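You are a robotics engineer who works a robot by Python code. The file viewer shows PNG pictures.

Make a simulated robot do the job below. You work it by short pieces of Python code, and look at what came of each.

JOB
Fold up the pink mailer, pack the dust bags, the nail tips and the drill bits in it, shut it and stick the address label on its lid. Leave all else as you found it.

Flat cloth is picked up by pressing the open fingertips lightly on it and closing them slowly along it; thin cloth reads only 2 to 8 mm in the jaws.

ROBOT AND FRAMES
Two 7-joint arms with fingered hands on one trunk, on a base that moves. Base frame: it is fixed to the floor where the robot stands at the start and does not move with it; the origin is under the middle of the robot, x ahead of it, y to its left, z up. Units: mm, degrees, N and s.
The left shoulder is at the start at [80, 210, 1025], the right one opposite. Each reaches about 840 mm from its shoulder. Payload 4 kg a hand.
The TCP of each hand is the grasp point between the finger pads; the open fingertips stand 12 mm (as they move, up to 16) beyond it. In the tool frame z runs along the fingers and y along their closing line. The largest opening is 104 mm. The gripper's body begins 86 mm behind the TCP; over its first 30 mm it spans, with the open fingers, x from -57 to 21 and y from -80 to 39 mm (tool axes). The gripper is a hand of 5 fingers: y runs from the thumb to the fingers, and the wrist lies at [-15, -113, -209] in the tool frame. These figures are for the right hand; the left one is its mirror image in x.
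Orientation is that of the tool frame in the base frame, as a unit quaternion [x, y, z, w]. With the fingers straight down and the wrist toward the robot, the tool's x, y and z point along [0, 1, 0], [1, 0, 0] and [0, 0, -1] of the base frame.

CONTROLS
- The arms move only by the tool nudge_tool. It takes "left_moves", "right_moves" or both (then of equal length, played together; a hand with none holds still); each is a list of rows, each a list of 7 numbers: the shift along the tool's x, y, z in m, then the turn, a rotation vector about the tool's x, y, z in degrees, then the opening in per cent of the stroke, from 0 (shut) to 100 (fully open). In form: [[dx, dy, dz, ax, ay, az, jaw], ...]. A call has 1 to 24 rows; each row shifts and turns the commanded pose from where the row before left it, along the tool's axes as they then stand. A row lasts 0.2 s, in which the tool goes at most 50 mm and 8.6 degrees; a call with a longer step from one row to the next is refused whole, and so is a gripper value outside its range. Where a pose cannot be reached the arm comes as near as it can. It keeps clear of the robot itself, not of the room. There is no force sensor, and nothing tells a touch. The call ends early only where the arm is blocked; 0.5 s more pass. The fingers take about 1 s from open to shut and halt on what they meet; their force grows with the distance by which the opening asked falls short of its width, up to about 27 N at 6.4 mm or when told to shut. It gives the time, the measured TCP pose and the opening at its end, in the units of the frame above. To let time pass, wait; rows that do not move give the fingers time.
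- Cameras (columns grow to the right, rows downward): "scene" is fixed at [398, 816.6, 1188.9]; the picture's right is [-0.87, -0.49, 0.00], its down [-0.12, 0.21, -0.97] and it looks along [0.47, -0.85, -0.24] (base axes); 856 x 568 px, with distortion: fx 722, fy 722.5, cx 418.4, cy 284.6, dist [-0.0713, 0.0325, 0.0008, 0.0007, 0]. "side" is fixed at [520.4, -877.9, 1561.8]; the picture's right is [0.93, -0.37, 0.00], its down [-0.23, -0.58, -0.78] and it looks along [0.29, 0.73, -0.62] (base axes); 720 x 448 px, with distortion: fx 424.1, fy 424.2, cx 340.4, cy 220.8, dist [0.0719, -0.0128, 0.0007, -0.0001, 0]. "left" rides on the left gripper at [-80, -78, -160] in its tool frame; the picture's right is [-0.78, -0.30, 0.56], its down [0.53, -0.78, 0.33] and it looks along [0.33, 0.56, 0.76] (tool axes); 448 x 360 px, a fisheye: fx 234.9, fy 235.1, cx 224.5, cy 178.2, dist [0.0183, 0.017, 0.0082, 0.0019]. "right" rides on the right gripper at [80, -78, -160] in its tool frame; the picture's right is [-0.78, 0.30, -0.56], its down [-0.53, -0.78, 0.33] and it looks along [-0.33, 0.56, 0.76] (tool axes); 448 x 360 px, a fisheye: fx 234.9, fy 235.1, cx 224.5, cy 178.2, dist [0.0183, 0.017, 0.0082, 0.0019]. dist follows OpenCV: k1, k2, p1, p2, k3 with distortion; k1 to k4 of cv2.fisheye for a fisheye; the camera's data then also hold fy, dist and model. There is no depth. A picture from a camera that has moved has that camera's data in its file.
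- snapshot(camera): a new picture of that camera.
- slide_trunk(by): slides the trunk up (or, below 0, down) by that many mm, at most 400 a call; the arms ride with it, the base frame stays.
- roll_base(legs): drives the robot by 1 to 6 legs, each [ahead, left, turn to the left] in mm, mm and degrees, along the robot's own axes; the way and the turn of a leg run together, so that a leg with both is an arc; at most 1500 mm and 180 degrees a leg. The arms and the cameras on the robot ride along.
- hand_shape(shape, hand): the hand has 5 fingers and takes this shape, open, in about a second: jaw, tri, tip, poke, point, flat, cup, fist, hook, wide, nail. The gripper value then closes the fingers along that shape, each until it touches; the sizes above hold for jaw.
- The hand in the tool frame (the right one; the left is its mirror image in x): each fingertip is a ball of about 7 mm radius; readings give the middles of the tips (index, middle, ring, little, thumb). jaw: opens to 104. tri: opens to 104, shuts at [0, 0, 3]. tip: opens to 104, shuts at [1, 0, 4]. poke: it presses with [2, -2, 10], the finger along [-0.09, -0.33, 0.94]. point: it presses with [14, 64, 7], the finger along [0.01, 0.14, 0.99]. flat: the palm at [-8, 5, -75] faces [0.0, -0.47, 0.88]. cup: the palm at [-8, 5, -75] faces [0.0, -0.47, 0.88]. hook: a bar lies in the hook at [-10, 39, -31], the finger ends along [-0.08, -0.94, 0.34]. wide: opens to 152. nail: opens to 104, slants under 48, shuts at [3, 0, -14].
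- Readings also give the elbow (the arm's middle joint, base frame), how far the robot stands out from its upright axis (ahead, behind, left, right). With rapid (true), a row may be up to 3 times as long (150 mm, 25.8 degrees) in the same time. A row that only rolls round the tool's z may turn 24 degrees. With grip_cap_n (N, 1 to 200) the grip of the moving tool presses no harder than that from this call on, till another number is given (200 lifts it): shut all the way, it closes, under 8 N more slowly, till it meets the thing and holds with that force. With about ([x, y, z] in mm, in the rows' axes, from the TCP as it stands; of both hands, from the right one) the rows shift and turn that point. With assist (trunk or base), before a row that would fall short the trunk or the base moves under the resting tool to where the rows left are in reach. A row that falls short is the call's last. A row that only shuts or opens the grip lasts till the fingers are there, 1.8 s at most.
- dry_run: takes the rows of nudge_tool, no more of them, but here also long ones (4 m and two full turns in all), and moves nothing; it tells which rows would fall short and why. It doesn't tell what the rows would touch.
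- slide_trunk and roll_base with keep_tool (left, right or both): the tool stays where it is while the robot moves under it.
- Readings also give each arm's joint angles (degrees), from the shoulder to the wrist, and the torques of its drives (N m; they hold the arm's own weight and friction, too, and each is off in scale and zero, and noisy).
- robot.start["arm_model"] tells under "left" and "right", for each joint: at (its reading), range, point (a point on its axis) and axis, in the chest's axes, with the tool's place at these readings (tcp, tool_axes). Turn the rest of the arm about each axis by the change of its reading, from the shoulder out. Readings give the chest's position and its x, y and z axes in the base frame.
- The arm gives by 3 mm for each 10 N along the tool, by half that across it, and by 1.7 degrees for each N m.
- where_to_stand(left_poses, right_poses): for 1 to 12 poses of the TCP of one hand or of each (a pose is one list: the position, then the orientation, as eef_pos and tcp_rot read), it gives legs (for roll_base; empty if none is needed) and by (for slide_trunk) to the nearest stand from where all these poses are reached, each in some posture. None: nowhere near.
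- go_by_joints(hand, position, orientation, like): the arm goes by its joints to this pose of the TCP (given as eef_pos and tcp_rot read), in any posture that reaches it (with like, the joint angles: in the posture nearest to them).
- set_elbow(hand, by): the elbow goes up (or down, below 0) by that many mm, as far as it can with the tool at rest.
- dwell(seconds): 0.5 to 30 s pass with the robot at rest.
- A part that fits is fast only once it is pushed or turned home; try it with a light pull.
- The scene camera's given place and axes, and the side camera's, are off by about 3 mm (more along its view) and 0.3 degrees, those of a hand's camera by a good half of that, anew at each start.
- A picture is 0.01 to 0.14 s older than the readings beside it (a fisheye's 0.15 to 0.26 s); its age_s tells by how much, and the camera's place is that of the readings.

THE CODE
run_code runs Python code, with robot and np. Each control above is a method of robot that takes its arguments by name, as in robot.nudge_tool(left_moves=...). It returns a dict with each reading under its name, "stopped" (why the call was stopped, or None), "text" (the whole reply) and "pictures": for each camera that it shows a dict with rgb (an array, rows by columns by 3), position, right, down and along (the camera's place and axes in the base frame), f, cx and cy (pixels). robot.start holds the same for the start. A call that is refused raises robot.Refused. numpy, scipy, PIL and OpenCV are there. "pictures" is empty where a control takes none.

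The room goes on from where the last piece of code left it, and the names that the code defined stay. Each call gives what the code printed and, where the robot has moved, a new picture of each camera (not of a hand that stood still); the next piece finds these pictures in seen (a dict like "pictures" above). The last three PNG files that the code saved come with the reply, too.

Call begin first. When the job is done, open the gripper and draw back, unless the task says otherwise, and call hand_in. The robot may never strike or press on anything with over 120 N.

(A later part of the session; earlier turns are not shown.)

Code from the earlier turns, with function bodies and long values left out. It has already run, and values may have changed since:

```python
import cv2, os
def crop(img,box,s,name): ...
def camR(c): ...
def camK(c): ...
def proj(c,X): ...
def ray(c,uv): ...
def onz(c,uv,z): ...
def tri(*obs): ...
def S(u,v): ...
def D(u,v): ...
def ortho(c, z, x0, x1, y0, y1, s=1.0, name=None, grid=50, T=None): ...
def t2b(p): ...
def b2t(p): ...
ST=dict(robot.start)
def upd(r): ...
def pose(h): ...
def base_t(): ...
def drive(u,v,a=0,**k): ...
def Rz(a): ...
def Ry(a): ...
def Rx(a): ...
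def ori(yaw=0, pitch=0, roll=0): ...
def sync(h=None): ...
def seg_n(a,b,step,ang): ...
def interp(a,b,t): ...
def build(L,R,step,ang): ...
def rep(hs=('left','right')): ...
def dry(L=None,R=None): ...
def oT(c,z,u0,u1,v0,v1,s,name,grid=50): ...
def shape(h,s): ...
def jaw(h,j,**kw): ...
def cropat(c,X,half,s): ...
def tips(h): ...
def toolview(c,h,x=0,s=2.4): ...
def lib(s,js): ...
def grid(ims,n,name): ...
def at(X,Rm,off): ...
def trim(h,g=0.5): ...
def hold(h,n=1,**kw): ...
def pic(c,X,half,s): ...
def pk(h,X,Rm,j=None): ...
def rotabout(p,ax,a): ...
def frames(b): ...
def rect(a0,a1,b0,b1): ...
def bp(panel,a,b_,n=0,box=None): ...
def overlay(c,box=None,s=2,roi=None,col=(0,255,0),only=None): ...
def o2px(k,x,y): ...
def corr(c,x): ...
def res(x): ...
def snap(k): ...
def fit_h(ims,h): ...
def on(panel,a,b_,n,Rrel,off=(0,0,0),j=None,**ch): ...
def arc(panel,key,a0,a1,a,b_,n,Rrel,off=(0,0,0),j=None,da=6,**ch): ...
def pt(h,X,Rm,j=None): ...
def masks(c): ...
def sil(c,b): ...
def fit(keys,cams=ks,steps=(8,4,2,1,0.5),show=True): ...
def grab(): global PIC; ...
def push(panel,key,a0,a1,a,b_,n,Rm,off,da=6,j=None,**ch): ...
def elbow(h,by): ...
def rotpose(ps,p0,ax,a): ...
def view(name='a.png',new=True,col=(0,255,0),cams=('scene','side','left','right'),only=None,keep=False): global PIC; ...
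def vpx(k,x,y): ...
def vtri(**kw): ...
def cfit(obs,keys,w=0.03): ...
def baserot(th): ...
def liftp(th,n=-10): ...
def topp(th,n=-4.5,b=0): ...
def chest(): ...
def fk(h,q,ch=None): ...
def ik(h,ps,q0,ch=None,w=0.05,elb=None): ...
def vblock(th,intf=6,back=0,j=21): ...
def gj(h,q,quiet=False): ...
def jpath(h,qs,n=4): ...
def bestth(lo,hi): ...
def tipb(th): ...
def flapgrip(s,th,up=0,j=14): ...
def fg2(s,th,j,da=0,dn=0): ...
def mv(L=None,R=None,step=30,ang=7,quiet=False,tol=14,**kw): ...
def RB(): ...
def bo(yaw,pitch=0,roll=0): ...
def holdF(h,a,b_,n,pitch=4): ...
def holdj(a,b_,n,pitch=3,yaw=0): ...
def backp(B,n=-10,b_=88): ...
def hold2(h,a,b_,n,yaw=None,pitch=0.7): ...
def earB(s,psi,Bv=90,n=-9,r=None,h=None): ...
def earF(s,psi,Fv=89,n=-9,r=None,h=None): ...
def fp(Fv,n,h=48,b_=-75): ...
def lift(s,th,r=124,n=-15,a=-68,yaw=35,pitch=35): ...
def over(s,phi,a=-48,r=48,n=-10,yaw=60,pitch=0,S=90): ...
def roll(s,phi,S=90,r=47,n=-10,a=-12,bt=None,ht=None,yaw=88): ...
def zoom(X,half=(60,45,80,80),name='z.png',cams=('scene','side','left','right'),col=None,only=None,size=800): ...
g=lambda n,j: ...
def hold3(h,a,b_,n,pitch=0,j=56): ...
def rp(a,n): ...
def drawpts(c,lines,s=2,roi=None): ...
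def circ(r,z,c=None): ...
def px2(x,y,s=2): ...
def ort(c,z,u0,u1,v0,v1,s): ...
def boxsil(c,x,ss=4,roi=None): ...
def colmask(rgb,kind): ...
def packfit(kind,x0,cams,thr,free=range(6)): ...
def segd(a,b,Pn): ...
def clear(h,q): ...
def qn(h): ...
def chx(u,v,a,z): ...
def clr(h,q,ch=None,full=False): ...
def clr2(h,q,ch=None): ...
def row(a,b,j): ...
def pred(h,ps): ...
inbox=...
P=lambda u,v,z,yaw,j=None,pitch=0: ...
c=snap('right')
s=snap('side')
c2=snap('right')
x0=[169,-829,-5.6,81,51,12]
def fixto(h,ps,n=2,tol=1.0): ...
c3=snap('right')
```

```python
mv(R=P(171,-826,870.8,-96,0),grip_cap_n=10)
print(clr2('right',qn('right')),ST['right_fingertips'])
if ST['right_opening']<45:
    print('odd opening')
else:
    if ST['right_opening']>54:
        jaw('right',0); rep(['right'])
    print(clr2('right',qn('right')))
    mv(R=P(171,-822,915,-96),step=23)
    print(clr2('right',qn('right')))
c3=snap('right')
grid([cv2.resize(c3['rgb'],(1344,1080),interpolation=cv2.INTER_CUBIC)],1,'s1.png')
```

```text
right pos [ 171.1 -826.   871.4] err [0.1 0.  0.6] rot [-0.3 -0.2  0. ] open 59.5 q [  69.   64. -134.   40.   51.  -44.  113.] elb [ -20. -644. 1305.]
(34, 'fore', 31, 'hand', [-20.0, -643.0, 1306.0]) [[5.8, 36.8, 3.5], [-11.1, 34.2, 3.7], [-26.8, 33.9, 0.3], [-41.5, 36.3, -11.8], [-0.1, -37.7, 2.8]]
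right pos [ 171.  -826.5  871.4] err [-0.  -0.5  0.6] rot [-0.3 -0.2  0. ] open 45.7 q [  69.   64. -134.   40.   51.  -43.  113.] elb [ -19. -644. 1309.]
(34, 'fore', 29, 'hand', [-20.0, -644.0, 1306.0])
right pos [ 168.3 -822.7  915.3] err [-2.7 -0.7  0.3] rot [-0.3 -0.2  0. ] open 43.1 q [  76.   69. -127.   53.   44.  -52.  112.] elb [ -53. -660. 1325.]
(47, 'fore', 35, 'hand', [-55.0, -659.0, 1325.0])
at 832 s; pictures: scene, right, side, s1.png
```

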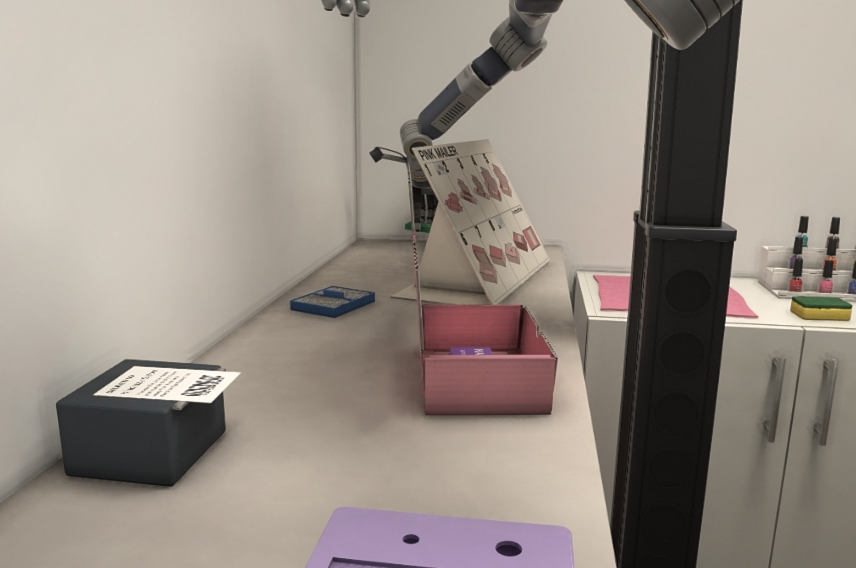

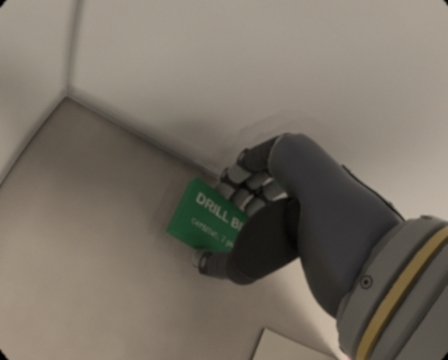

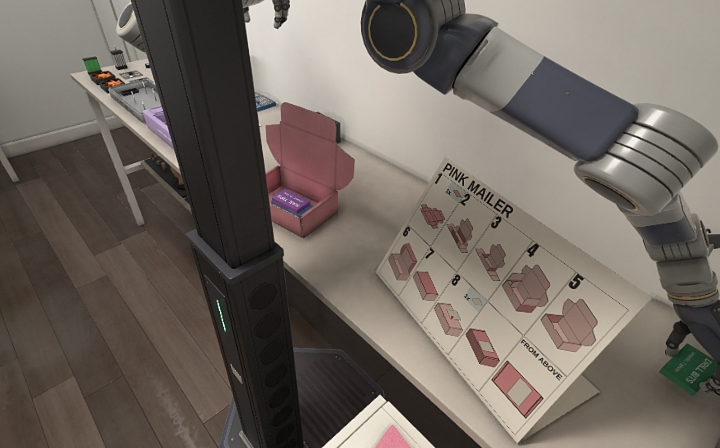

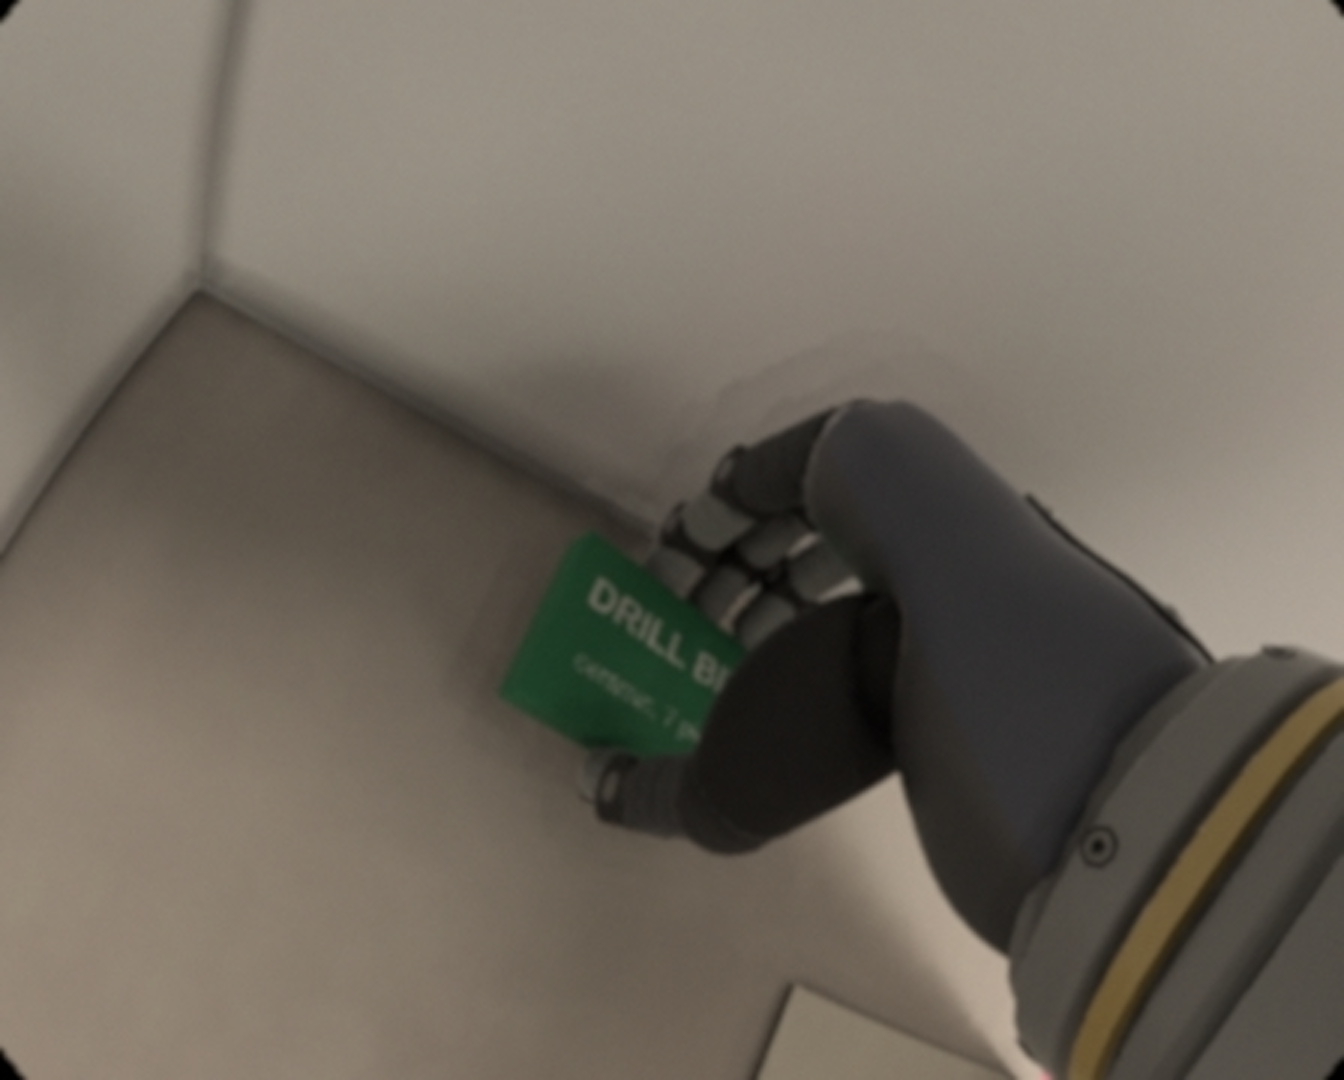

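```python
print(ST['right_fingertips'],ST['right_opening'])
upd(robot.dwell(seconds=2)); print(ST['right_fingertips'],ST['right_opening'])
c4=snap('right'); s4=snap('side'); sc4=snap('scene')
def crop(c,X,hf,size=700):
    uv=proj(c,t2b(X))[0]; H,W=c['rgb'].shape[:2]; x0=int(np.clip(uv[0]-hf,0,W-2*hf)); y0=int(np.clip(uv[1]-hf,0,H-2*hf))
    return cv2.resize(c['rgb'][y0:y0+2*hf,x0:x0+2*hf],(size,size),interpolation=cv2.INTER_CUBIC)
X=pose('right')[0]
grid([crop(c4,X,70),crop(s4,X,45),crop(sc4,X,30),crop(c3,X,70)],2,'s1.png')
```

```text
[[5.4, 25.7, 4.1], [-11.5, 26.6, 3.2], [-26.9, 27.2, 0.8], [-42.1, 22.7, -12.7], [0.9, -33.8, 2.5]] 43.1
[[5.4, 25.7, 4.1], [-11.5, 26.6, 3.2], [-26.9, 27.2, 0.8], [-42.1, 22.7, -12.7], [0.9, -33.8, 2.5]] 42.8
at 834 s; pictures: scene, side, s1.png
```

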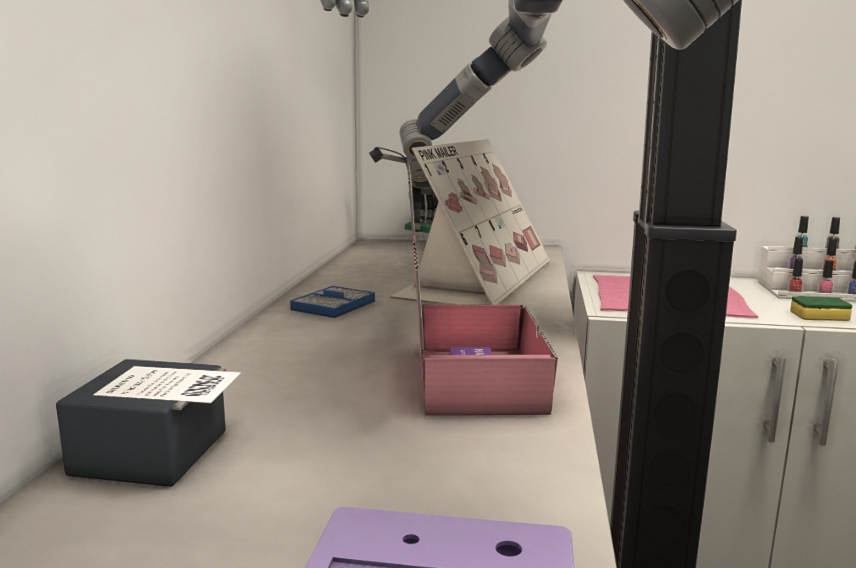

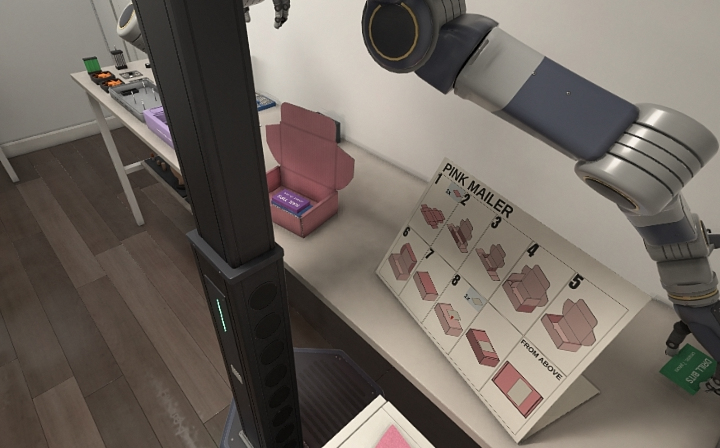

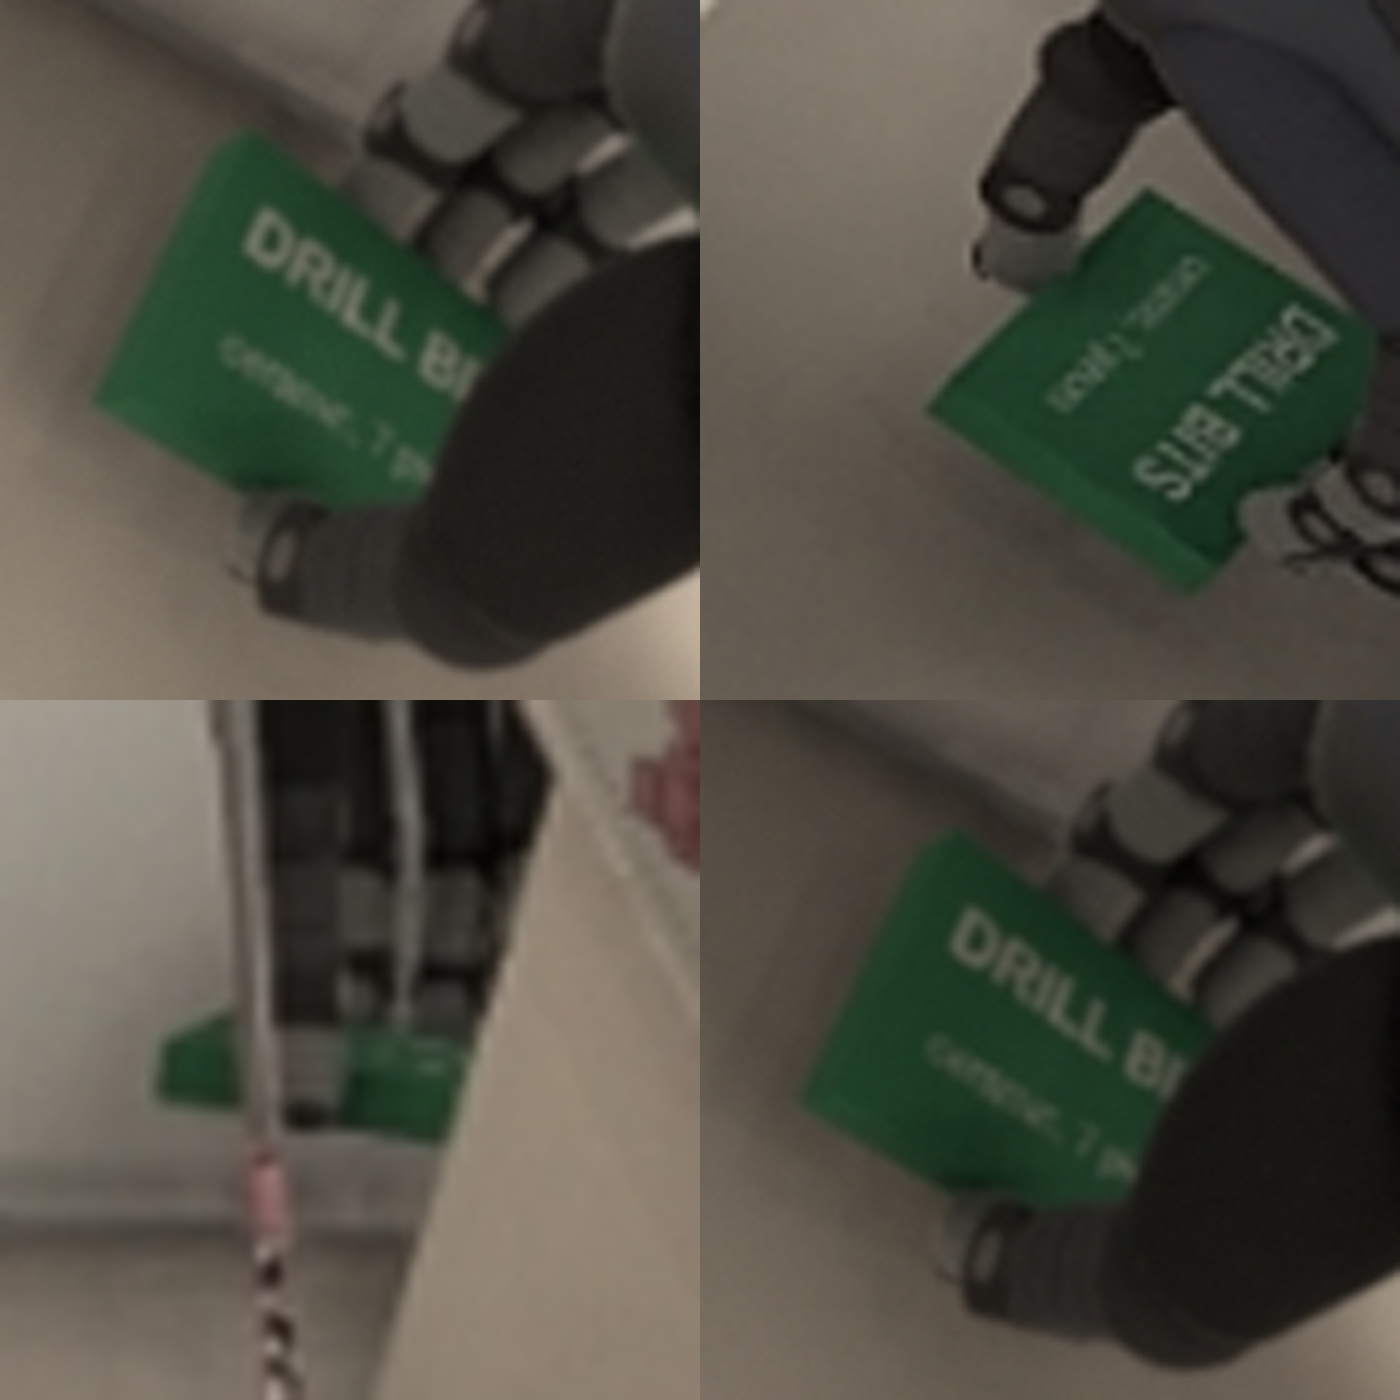

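```python
mv(R=P(174,-812,1010,-96),step=32)
print(clr2('right',qn('right')),ST['right_fingertips'])
mv(R=[P(185,-770,1190,-96)],step=35)
print(clr2('right',qn('right')),ST['right_fingertips'])
dry(R=[P(195,-620,1210,-45),P(200,-470,1215,5)])
mv(R=[P(195,-620,1210,-45),P(200,-470,1215,5)],step=30,ang=7)
print(clr2('right',qn('right')),ST['right_fingertips'])
```

```text
right pos [ 173.7 -812.5 1010. ] err [-0.3 -0.5 -0. ] rot [-0.3 -0.3  0. ] open 42.8 q [  84.   79. -119.   71.   46.  -64.  108.] elb [ -92. -677. 1373.]
(104, 'wrist', 44, 'hand', [-91.0, -677.0, 1372.0]) [[5.4, 25.7, 4.1], [-11.5, 26.6, 3.2], [-26.9, 27.2, 0.8], [-42.1, 22.7, -12.7], [0.9, -33.8, 2.5]]
right pos [ 183.9 -768.  1190.7] err [-1.1  2.   0.7] rot [-0.3 -0.2  0. ] open 42.8 q [  87.   99. -105.   90.   62.  -82.  104.] elb [-112. -677. 1474.]
(162, 'thumb', 49, 'cam', [-112.0, -677.0, 1477.0]) [[6.9, 27.1, 3.8], [-10.0, 26.4, 4.2], [-27.9, 25.2, -1.2], [-42.1, 22.7, -12.7], [0.9, -33.8, 2.5]]
every row is in reach
right fingertips at the last pose, as now bent (base frame): [[1155.0, -339.0, 1209.0], [1162.0, -354.0, 1209.0], [1169.0, -371.0, 1215.0], [1172.0, -385.0, 1226.0], [1103.0, -370.0, 1210.0]]
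right pos [ 201.4 -467.6 1213.4] err [ 1.4  2.4 -1.6] rot [ 0.  0. -0.] open 40.9 q [ 94. 102. -96. 128.  72. -47.  40.] elb [-146. -674. 1487.]
(91, 'thumb', 103, 'hand', [-148.0, -671.0, 1487.0]) [[5.3, 25.7, 4.8], [-11.3, 26.1, 3.7], [-27.1, 25.9, 0.2], [-42.1, 22.7, -12.7], [0.1, -34.6, 3.3]]
at 840 s; pictures: scene, right, side
```

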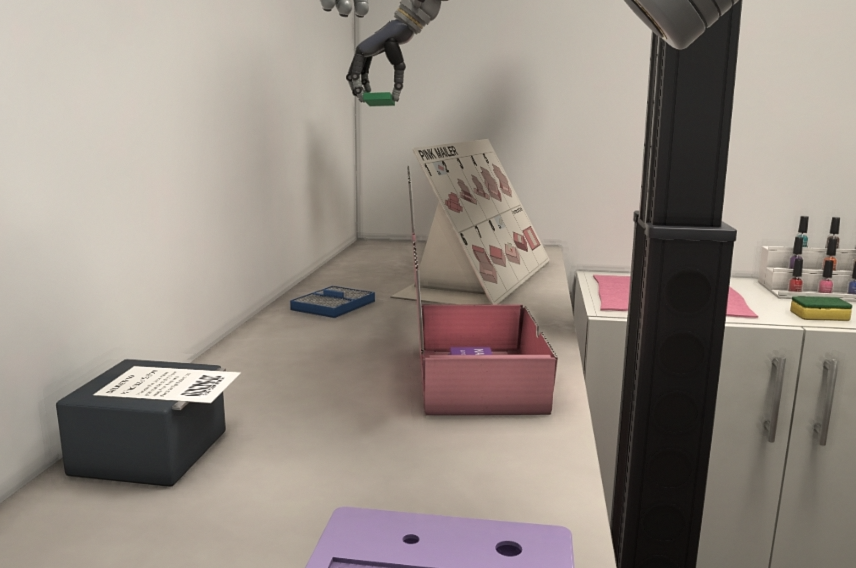

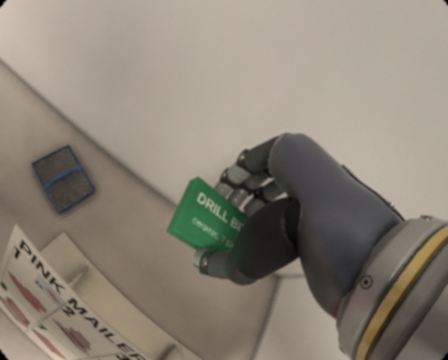

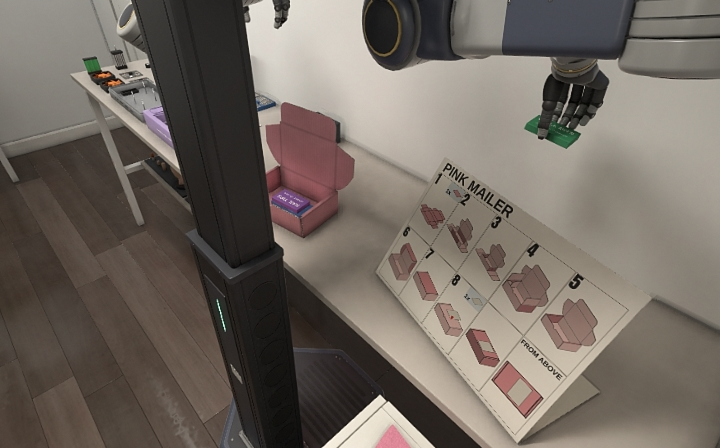

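```python
drive(-490,-170,0); sync()
print(ST['right_opening'],ST['right_fingertips'])
drive(-490,80,0); sync(); rep()
print(ST['right_fingertips'])
path=[P(-70,-90,1170,55),inbox(-2,0,150)]
dry(R=path+[inbox(-2,0,40)])
view('a.png')
```

```text
base [-482.5 -170.5    0.4]
40.9 [[5.3, 25.7, 4.8], [-11.3, 26.1, 3.7], [-26.7, 24.8, 0.1], [-42.1, 22.7, -12.7], [1.2, -34.4, 3.1]]
base [-487.9   77.2    0.2]
left pos [-243.4  474.6 1288.4] err [0. 0. 0.] rot [0. 0. 0.] open 61.9 q [ 107.   67.  -49.  111.  110. -115.  -45.] elb [-503.  546. 1295.]
right pos [-100.2 -218.3 1213.4] err [0. 0. 0.] rot [0. 0. 0.] open 41.1 q [ 94. 102. -96. 129.  72. -47.  40.] elb [-445. -424. 1489.]
[[5.3, 25.7, 4.8], [-11.3, 26.1, 3.7], [-26.7, 24.8, 0.1], [-42.1, 22.7, -12.7], [0.5, -34.5, 3.0]]
every row is in reach
right fingertips at the last pose, as now bent (base frame): [[719.0, 60.0, 900.0], [734.0, 68.0, 900.0], [748.0, 75.0, 904.0], [763.0, 80.0, 916.0], [755.0, 11.0, 901.0]]
at 845 s; pictures: scene, right, left, side, a.png
```

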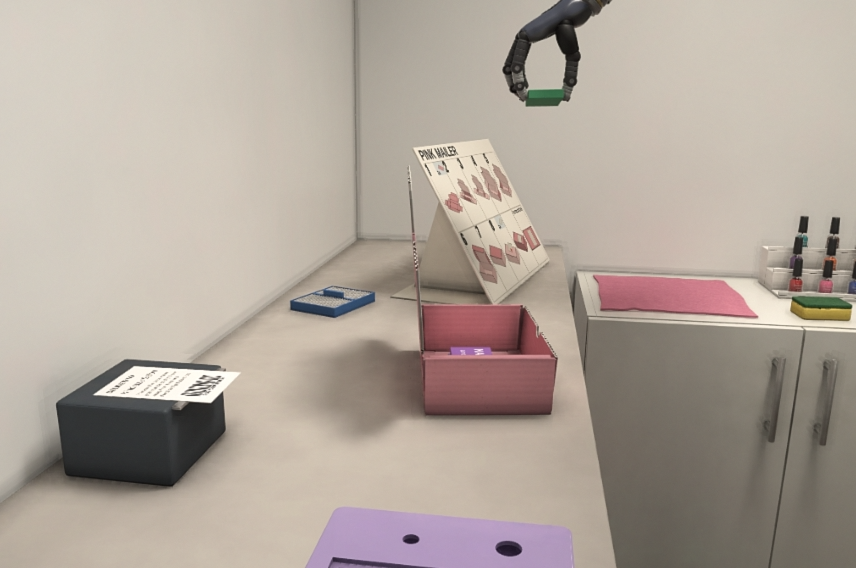

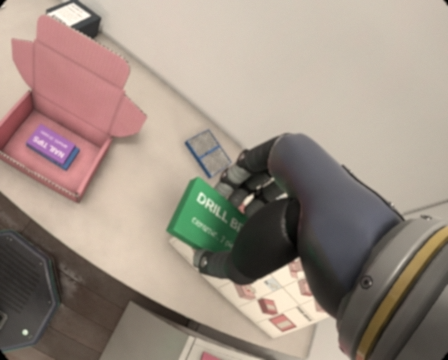

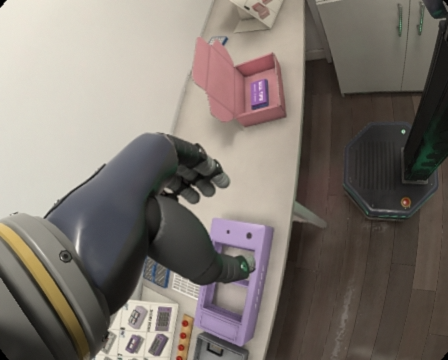

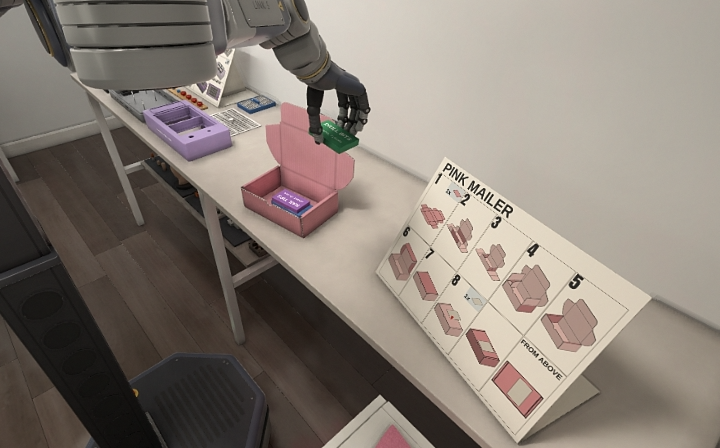

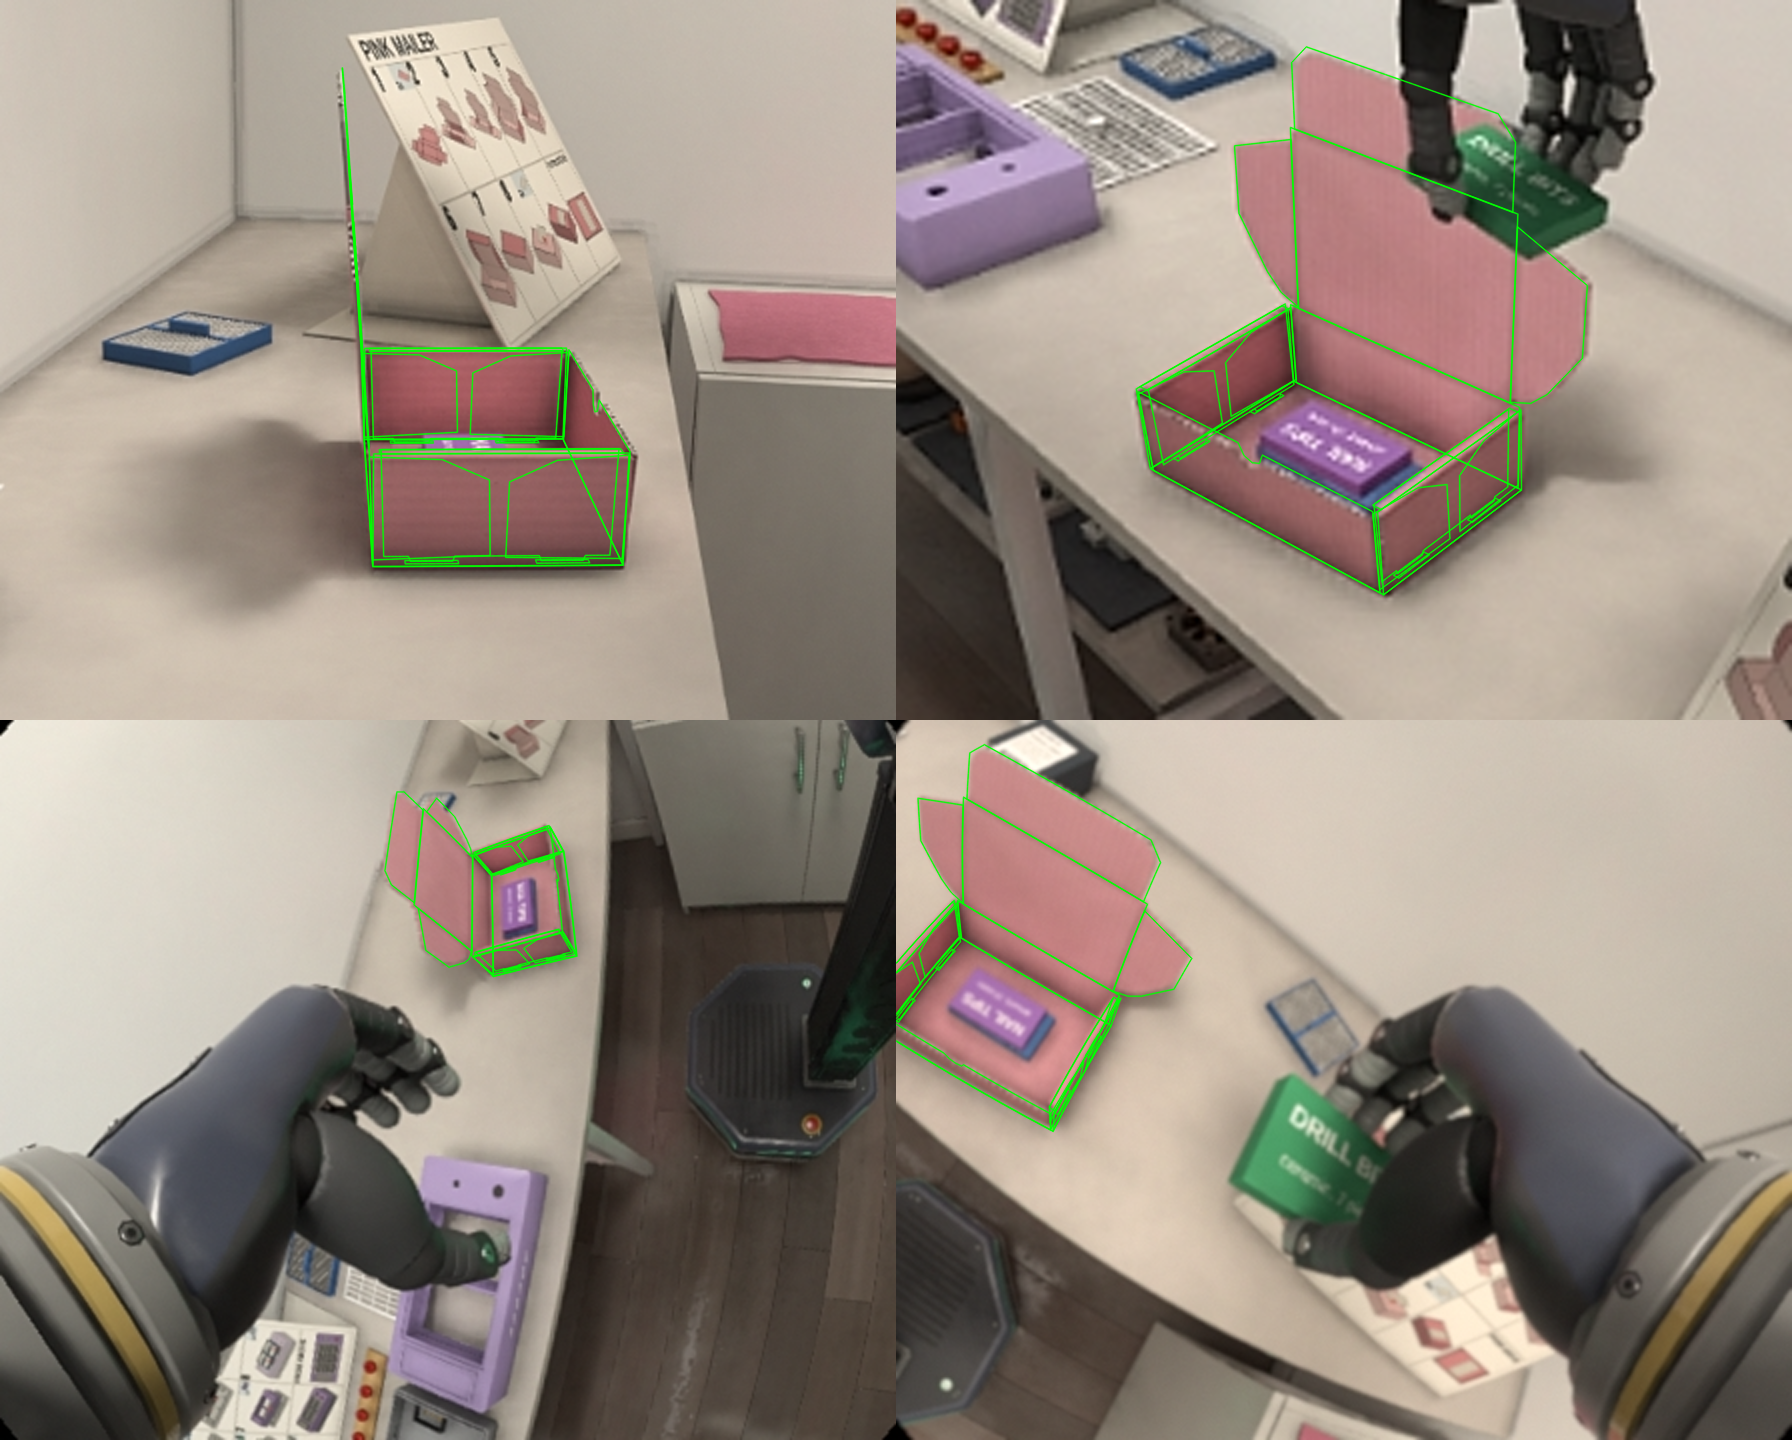

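```python
mv(R=[P(-70,-90,1170,55),inbox(-8,2,150,roll=-6)])
mv(R=inbox(0,3,60,roll=-6),step=25)
print(ST['right_fingertips'])
view('a.png',only=['F','B','base'])
```

```text
right pos [ -44.1   40.8 1015.5] err [-1.4 -0.8  1.8] rot [ 0.2  0.  -0.4] open 40.1 q [  37.   67. -106.   82.  101.  -46.  -67.] elb [-195. -312. 1314.]
right pos [-35.3  42.8 925. ] err [-0.4 -1.1  1.3] rot [ 0.1  0.1 -0. ] open 40.1 q [  32.   55. -106.   65.  102.  -44.  -82.] elb [-205. -281. 1258.]
[[6.8, 26.2, 4.4], [-9.8, 26.5, 3.9], [-26.7, 24.8, 0.1], [-42.1, 22.7, -12.7], [0.6, -34.3, 3.4]]
at 851 s; pictures: scene, right, side, a.png
```

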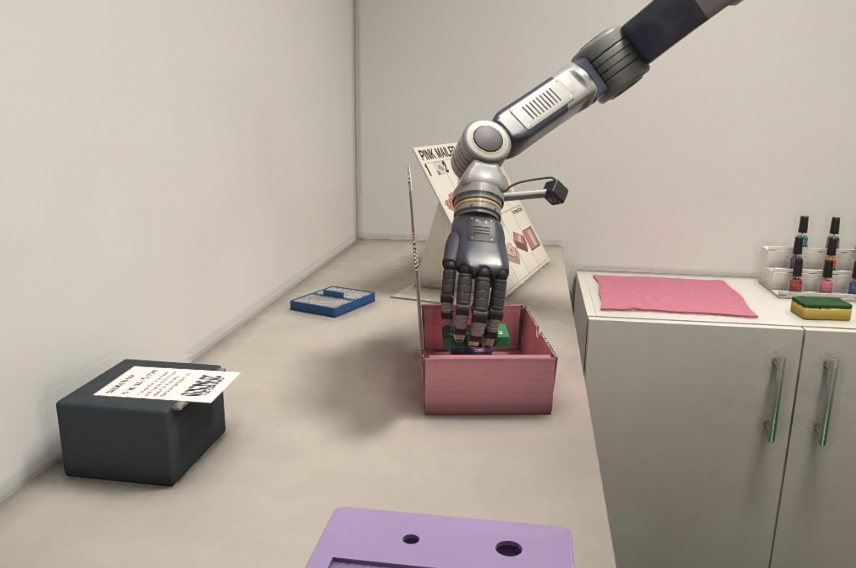

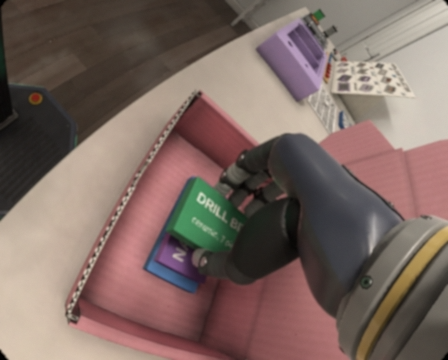

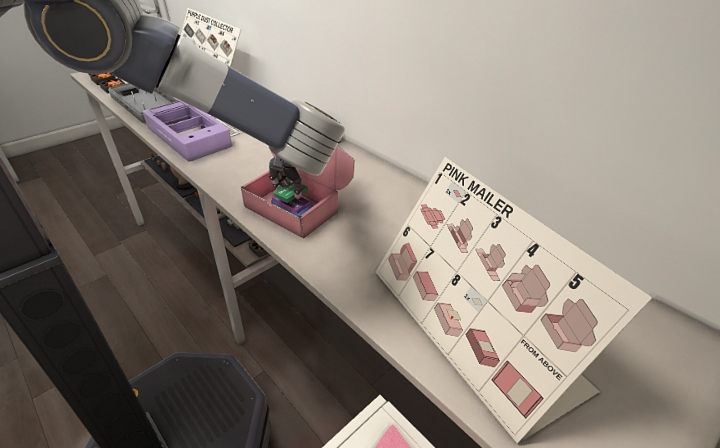

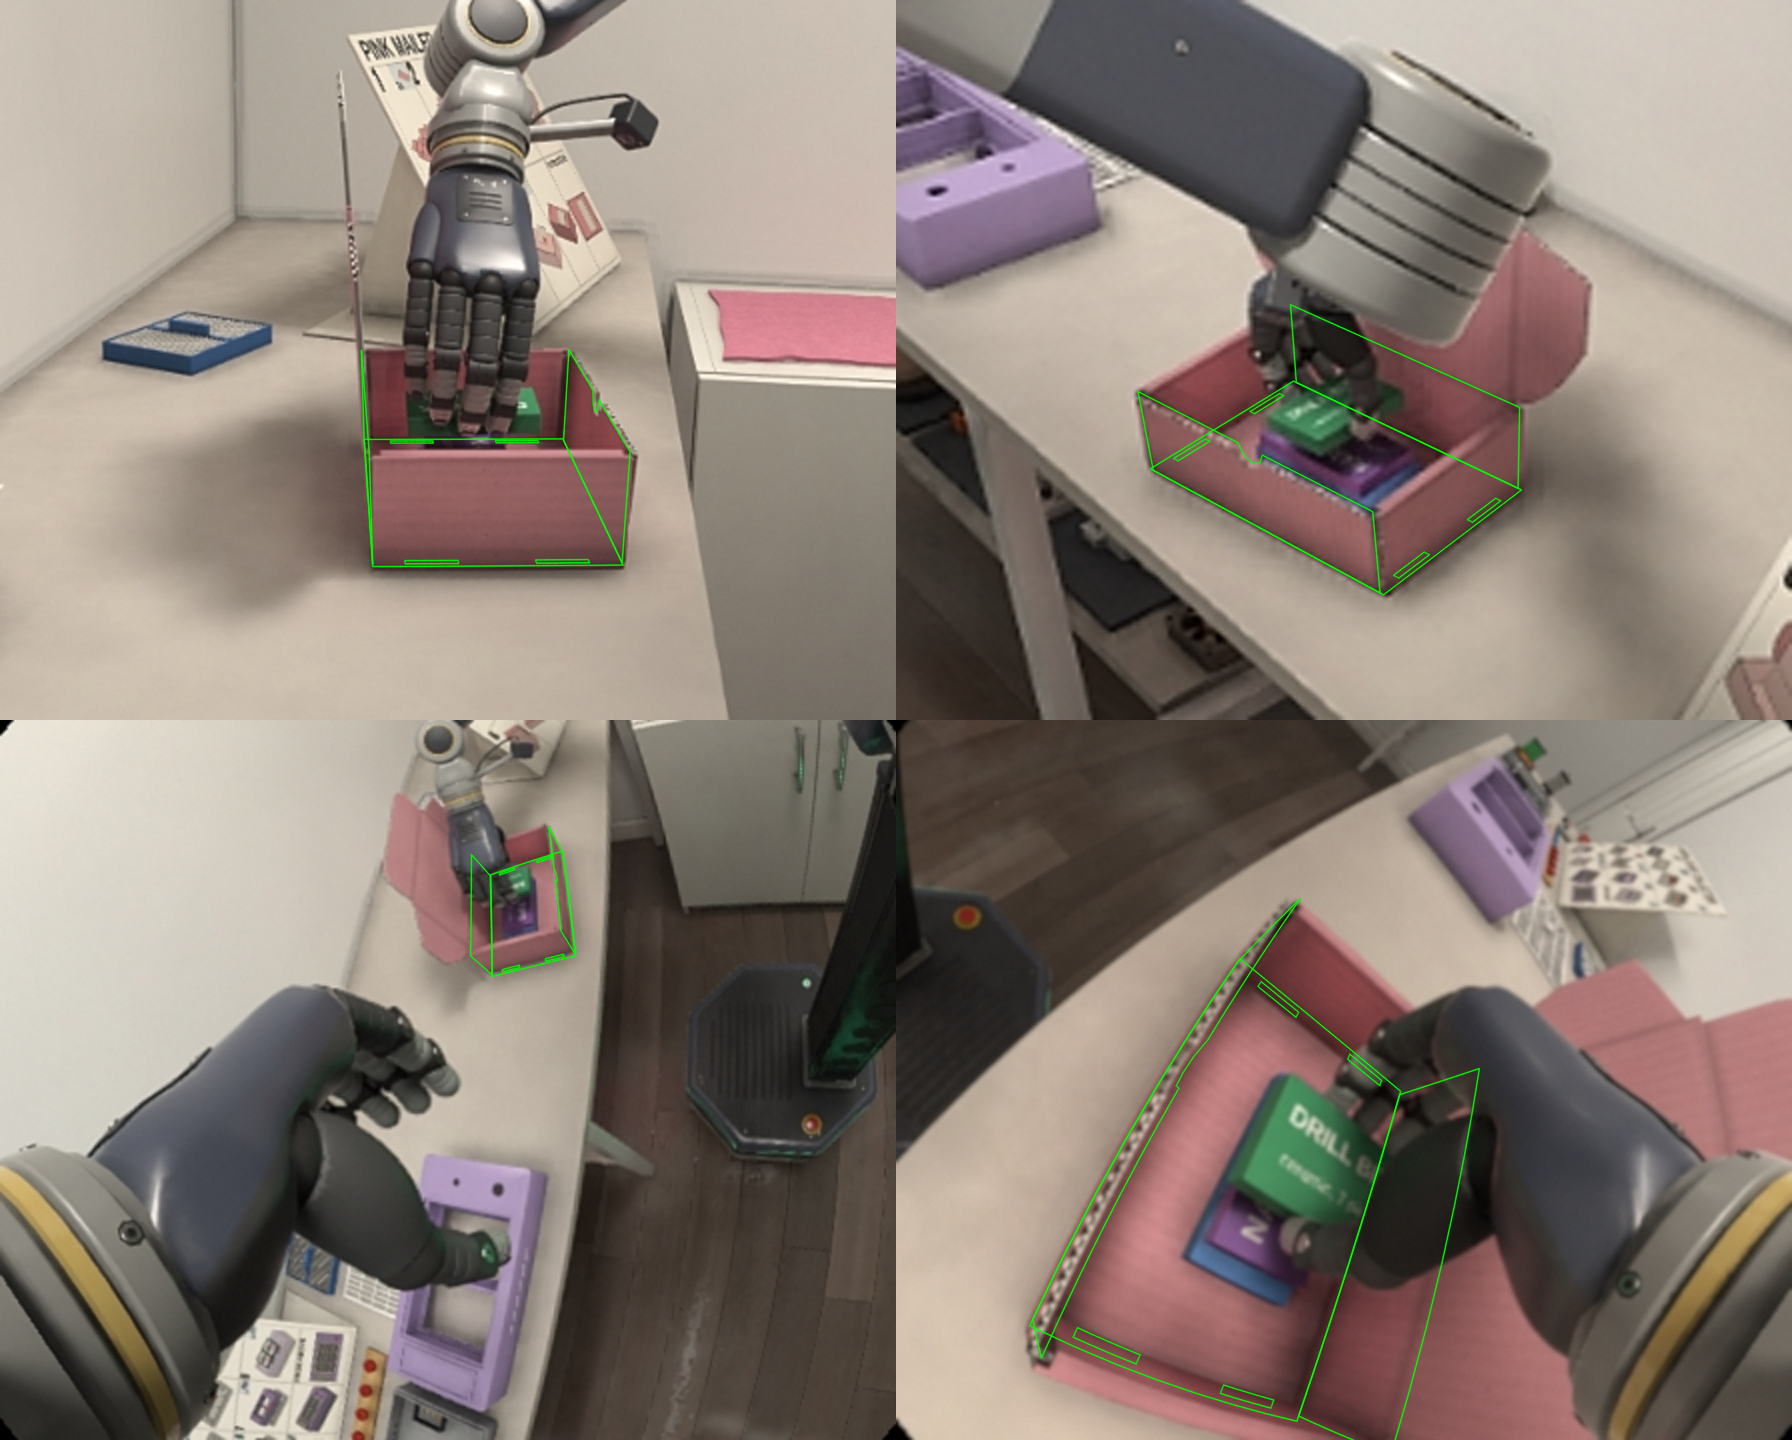

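```python
mv(R=inbox(1,4,35.5,roll=-6),step=8)
print(ST['right_fingertips'])
jaw('right',62); rep(['right'])
mv(R=inbox(-4,4,130,62,roll=-6),step=25)
mv(R=inbox(-50,-20,200,62,yaw=70,roll=0),step=30)
view('a.png',only=['F','B','base','LID','LL','LR','TU'])
```

```text
right pos [-34.7  43.4 901.9] err [-0.6 -1.7  2.7] rot [ 0.4  0.  -0. ] open 40.1 q [  30.   52. -104.   60.  102.  -44.  -86.] elb [-208. -265. 1242.]
[[6.8, 26.2, 4.4], [-9.8, 26.5, 3.9], [-26.7, 24.8, 0.1], [-42.1, 22.7, -12.7], [0.6, -34.3, 3.4]]
right pos [-35.   44.5 900.6] err [-0.9 -0.6  1.4] rot [0.2 0.  0.1] open 65.6 q [  30.   52. -104.   60.  102.  -44.  -86.] elb [-209. -265. 1241.]
right pos [-38.8  41.7 995.3] err [ 0.2 -2.6  1.6] rot [0.1 0.2 0.1] open 64.3 q [  36.   64. -106.   78.  100.  -46.  -71.] elb [-197. -302. 1292.]
right pos [ -80.     9.8 1064.8] err [ 0.2 -2.8  1.1] rot [-0.  -0.1 -0.1] open 64.3 q [  48.   76. -111.  100.   92.  -40.  -34.] elb [-225. -360. 1356.]
at 856 s; pictures: scene, right, side, a.png
```

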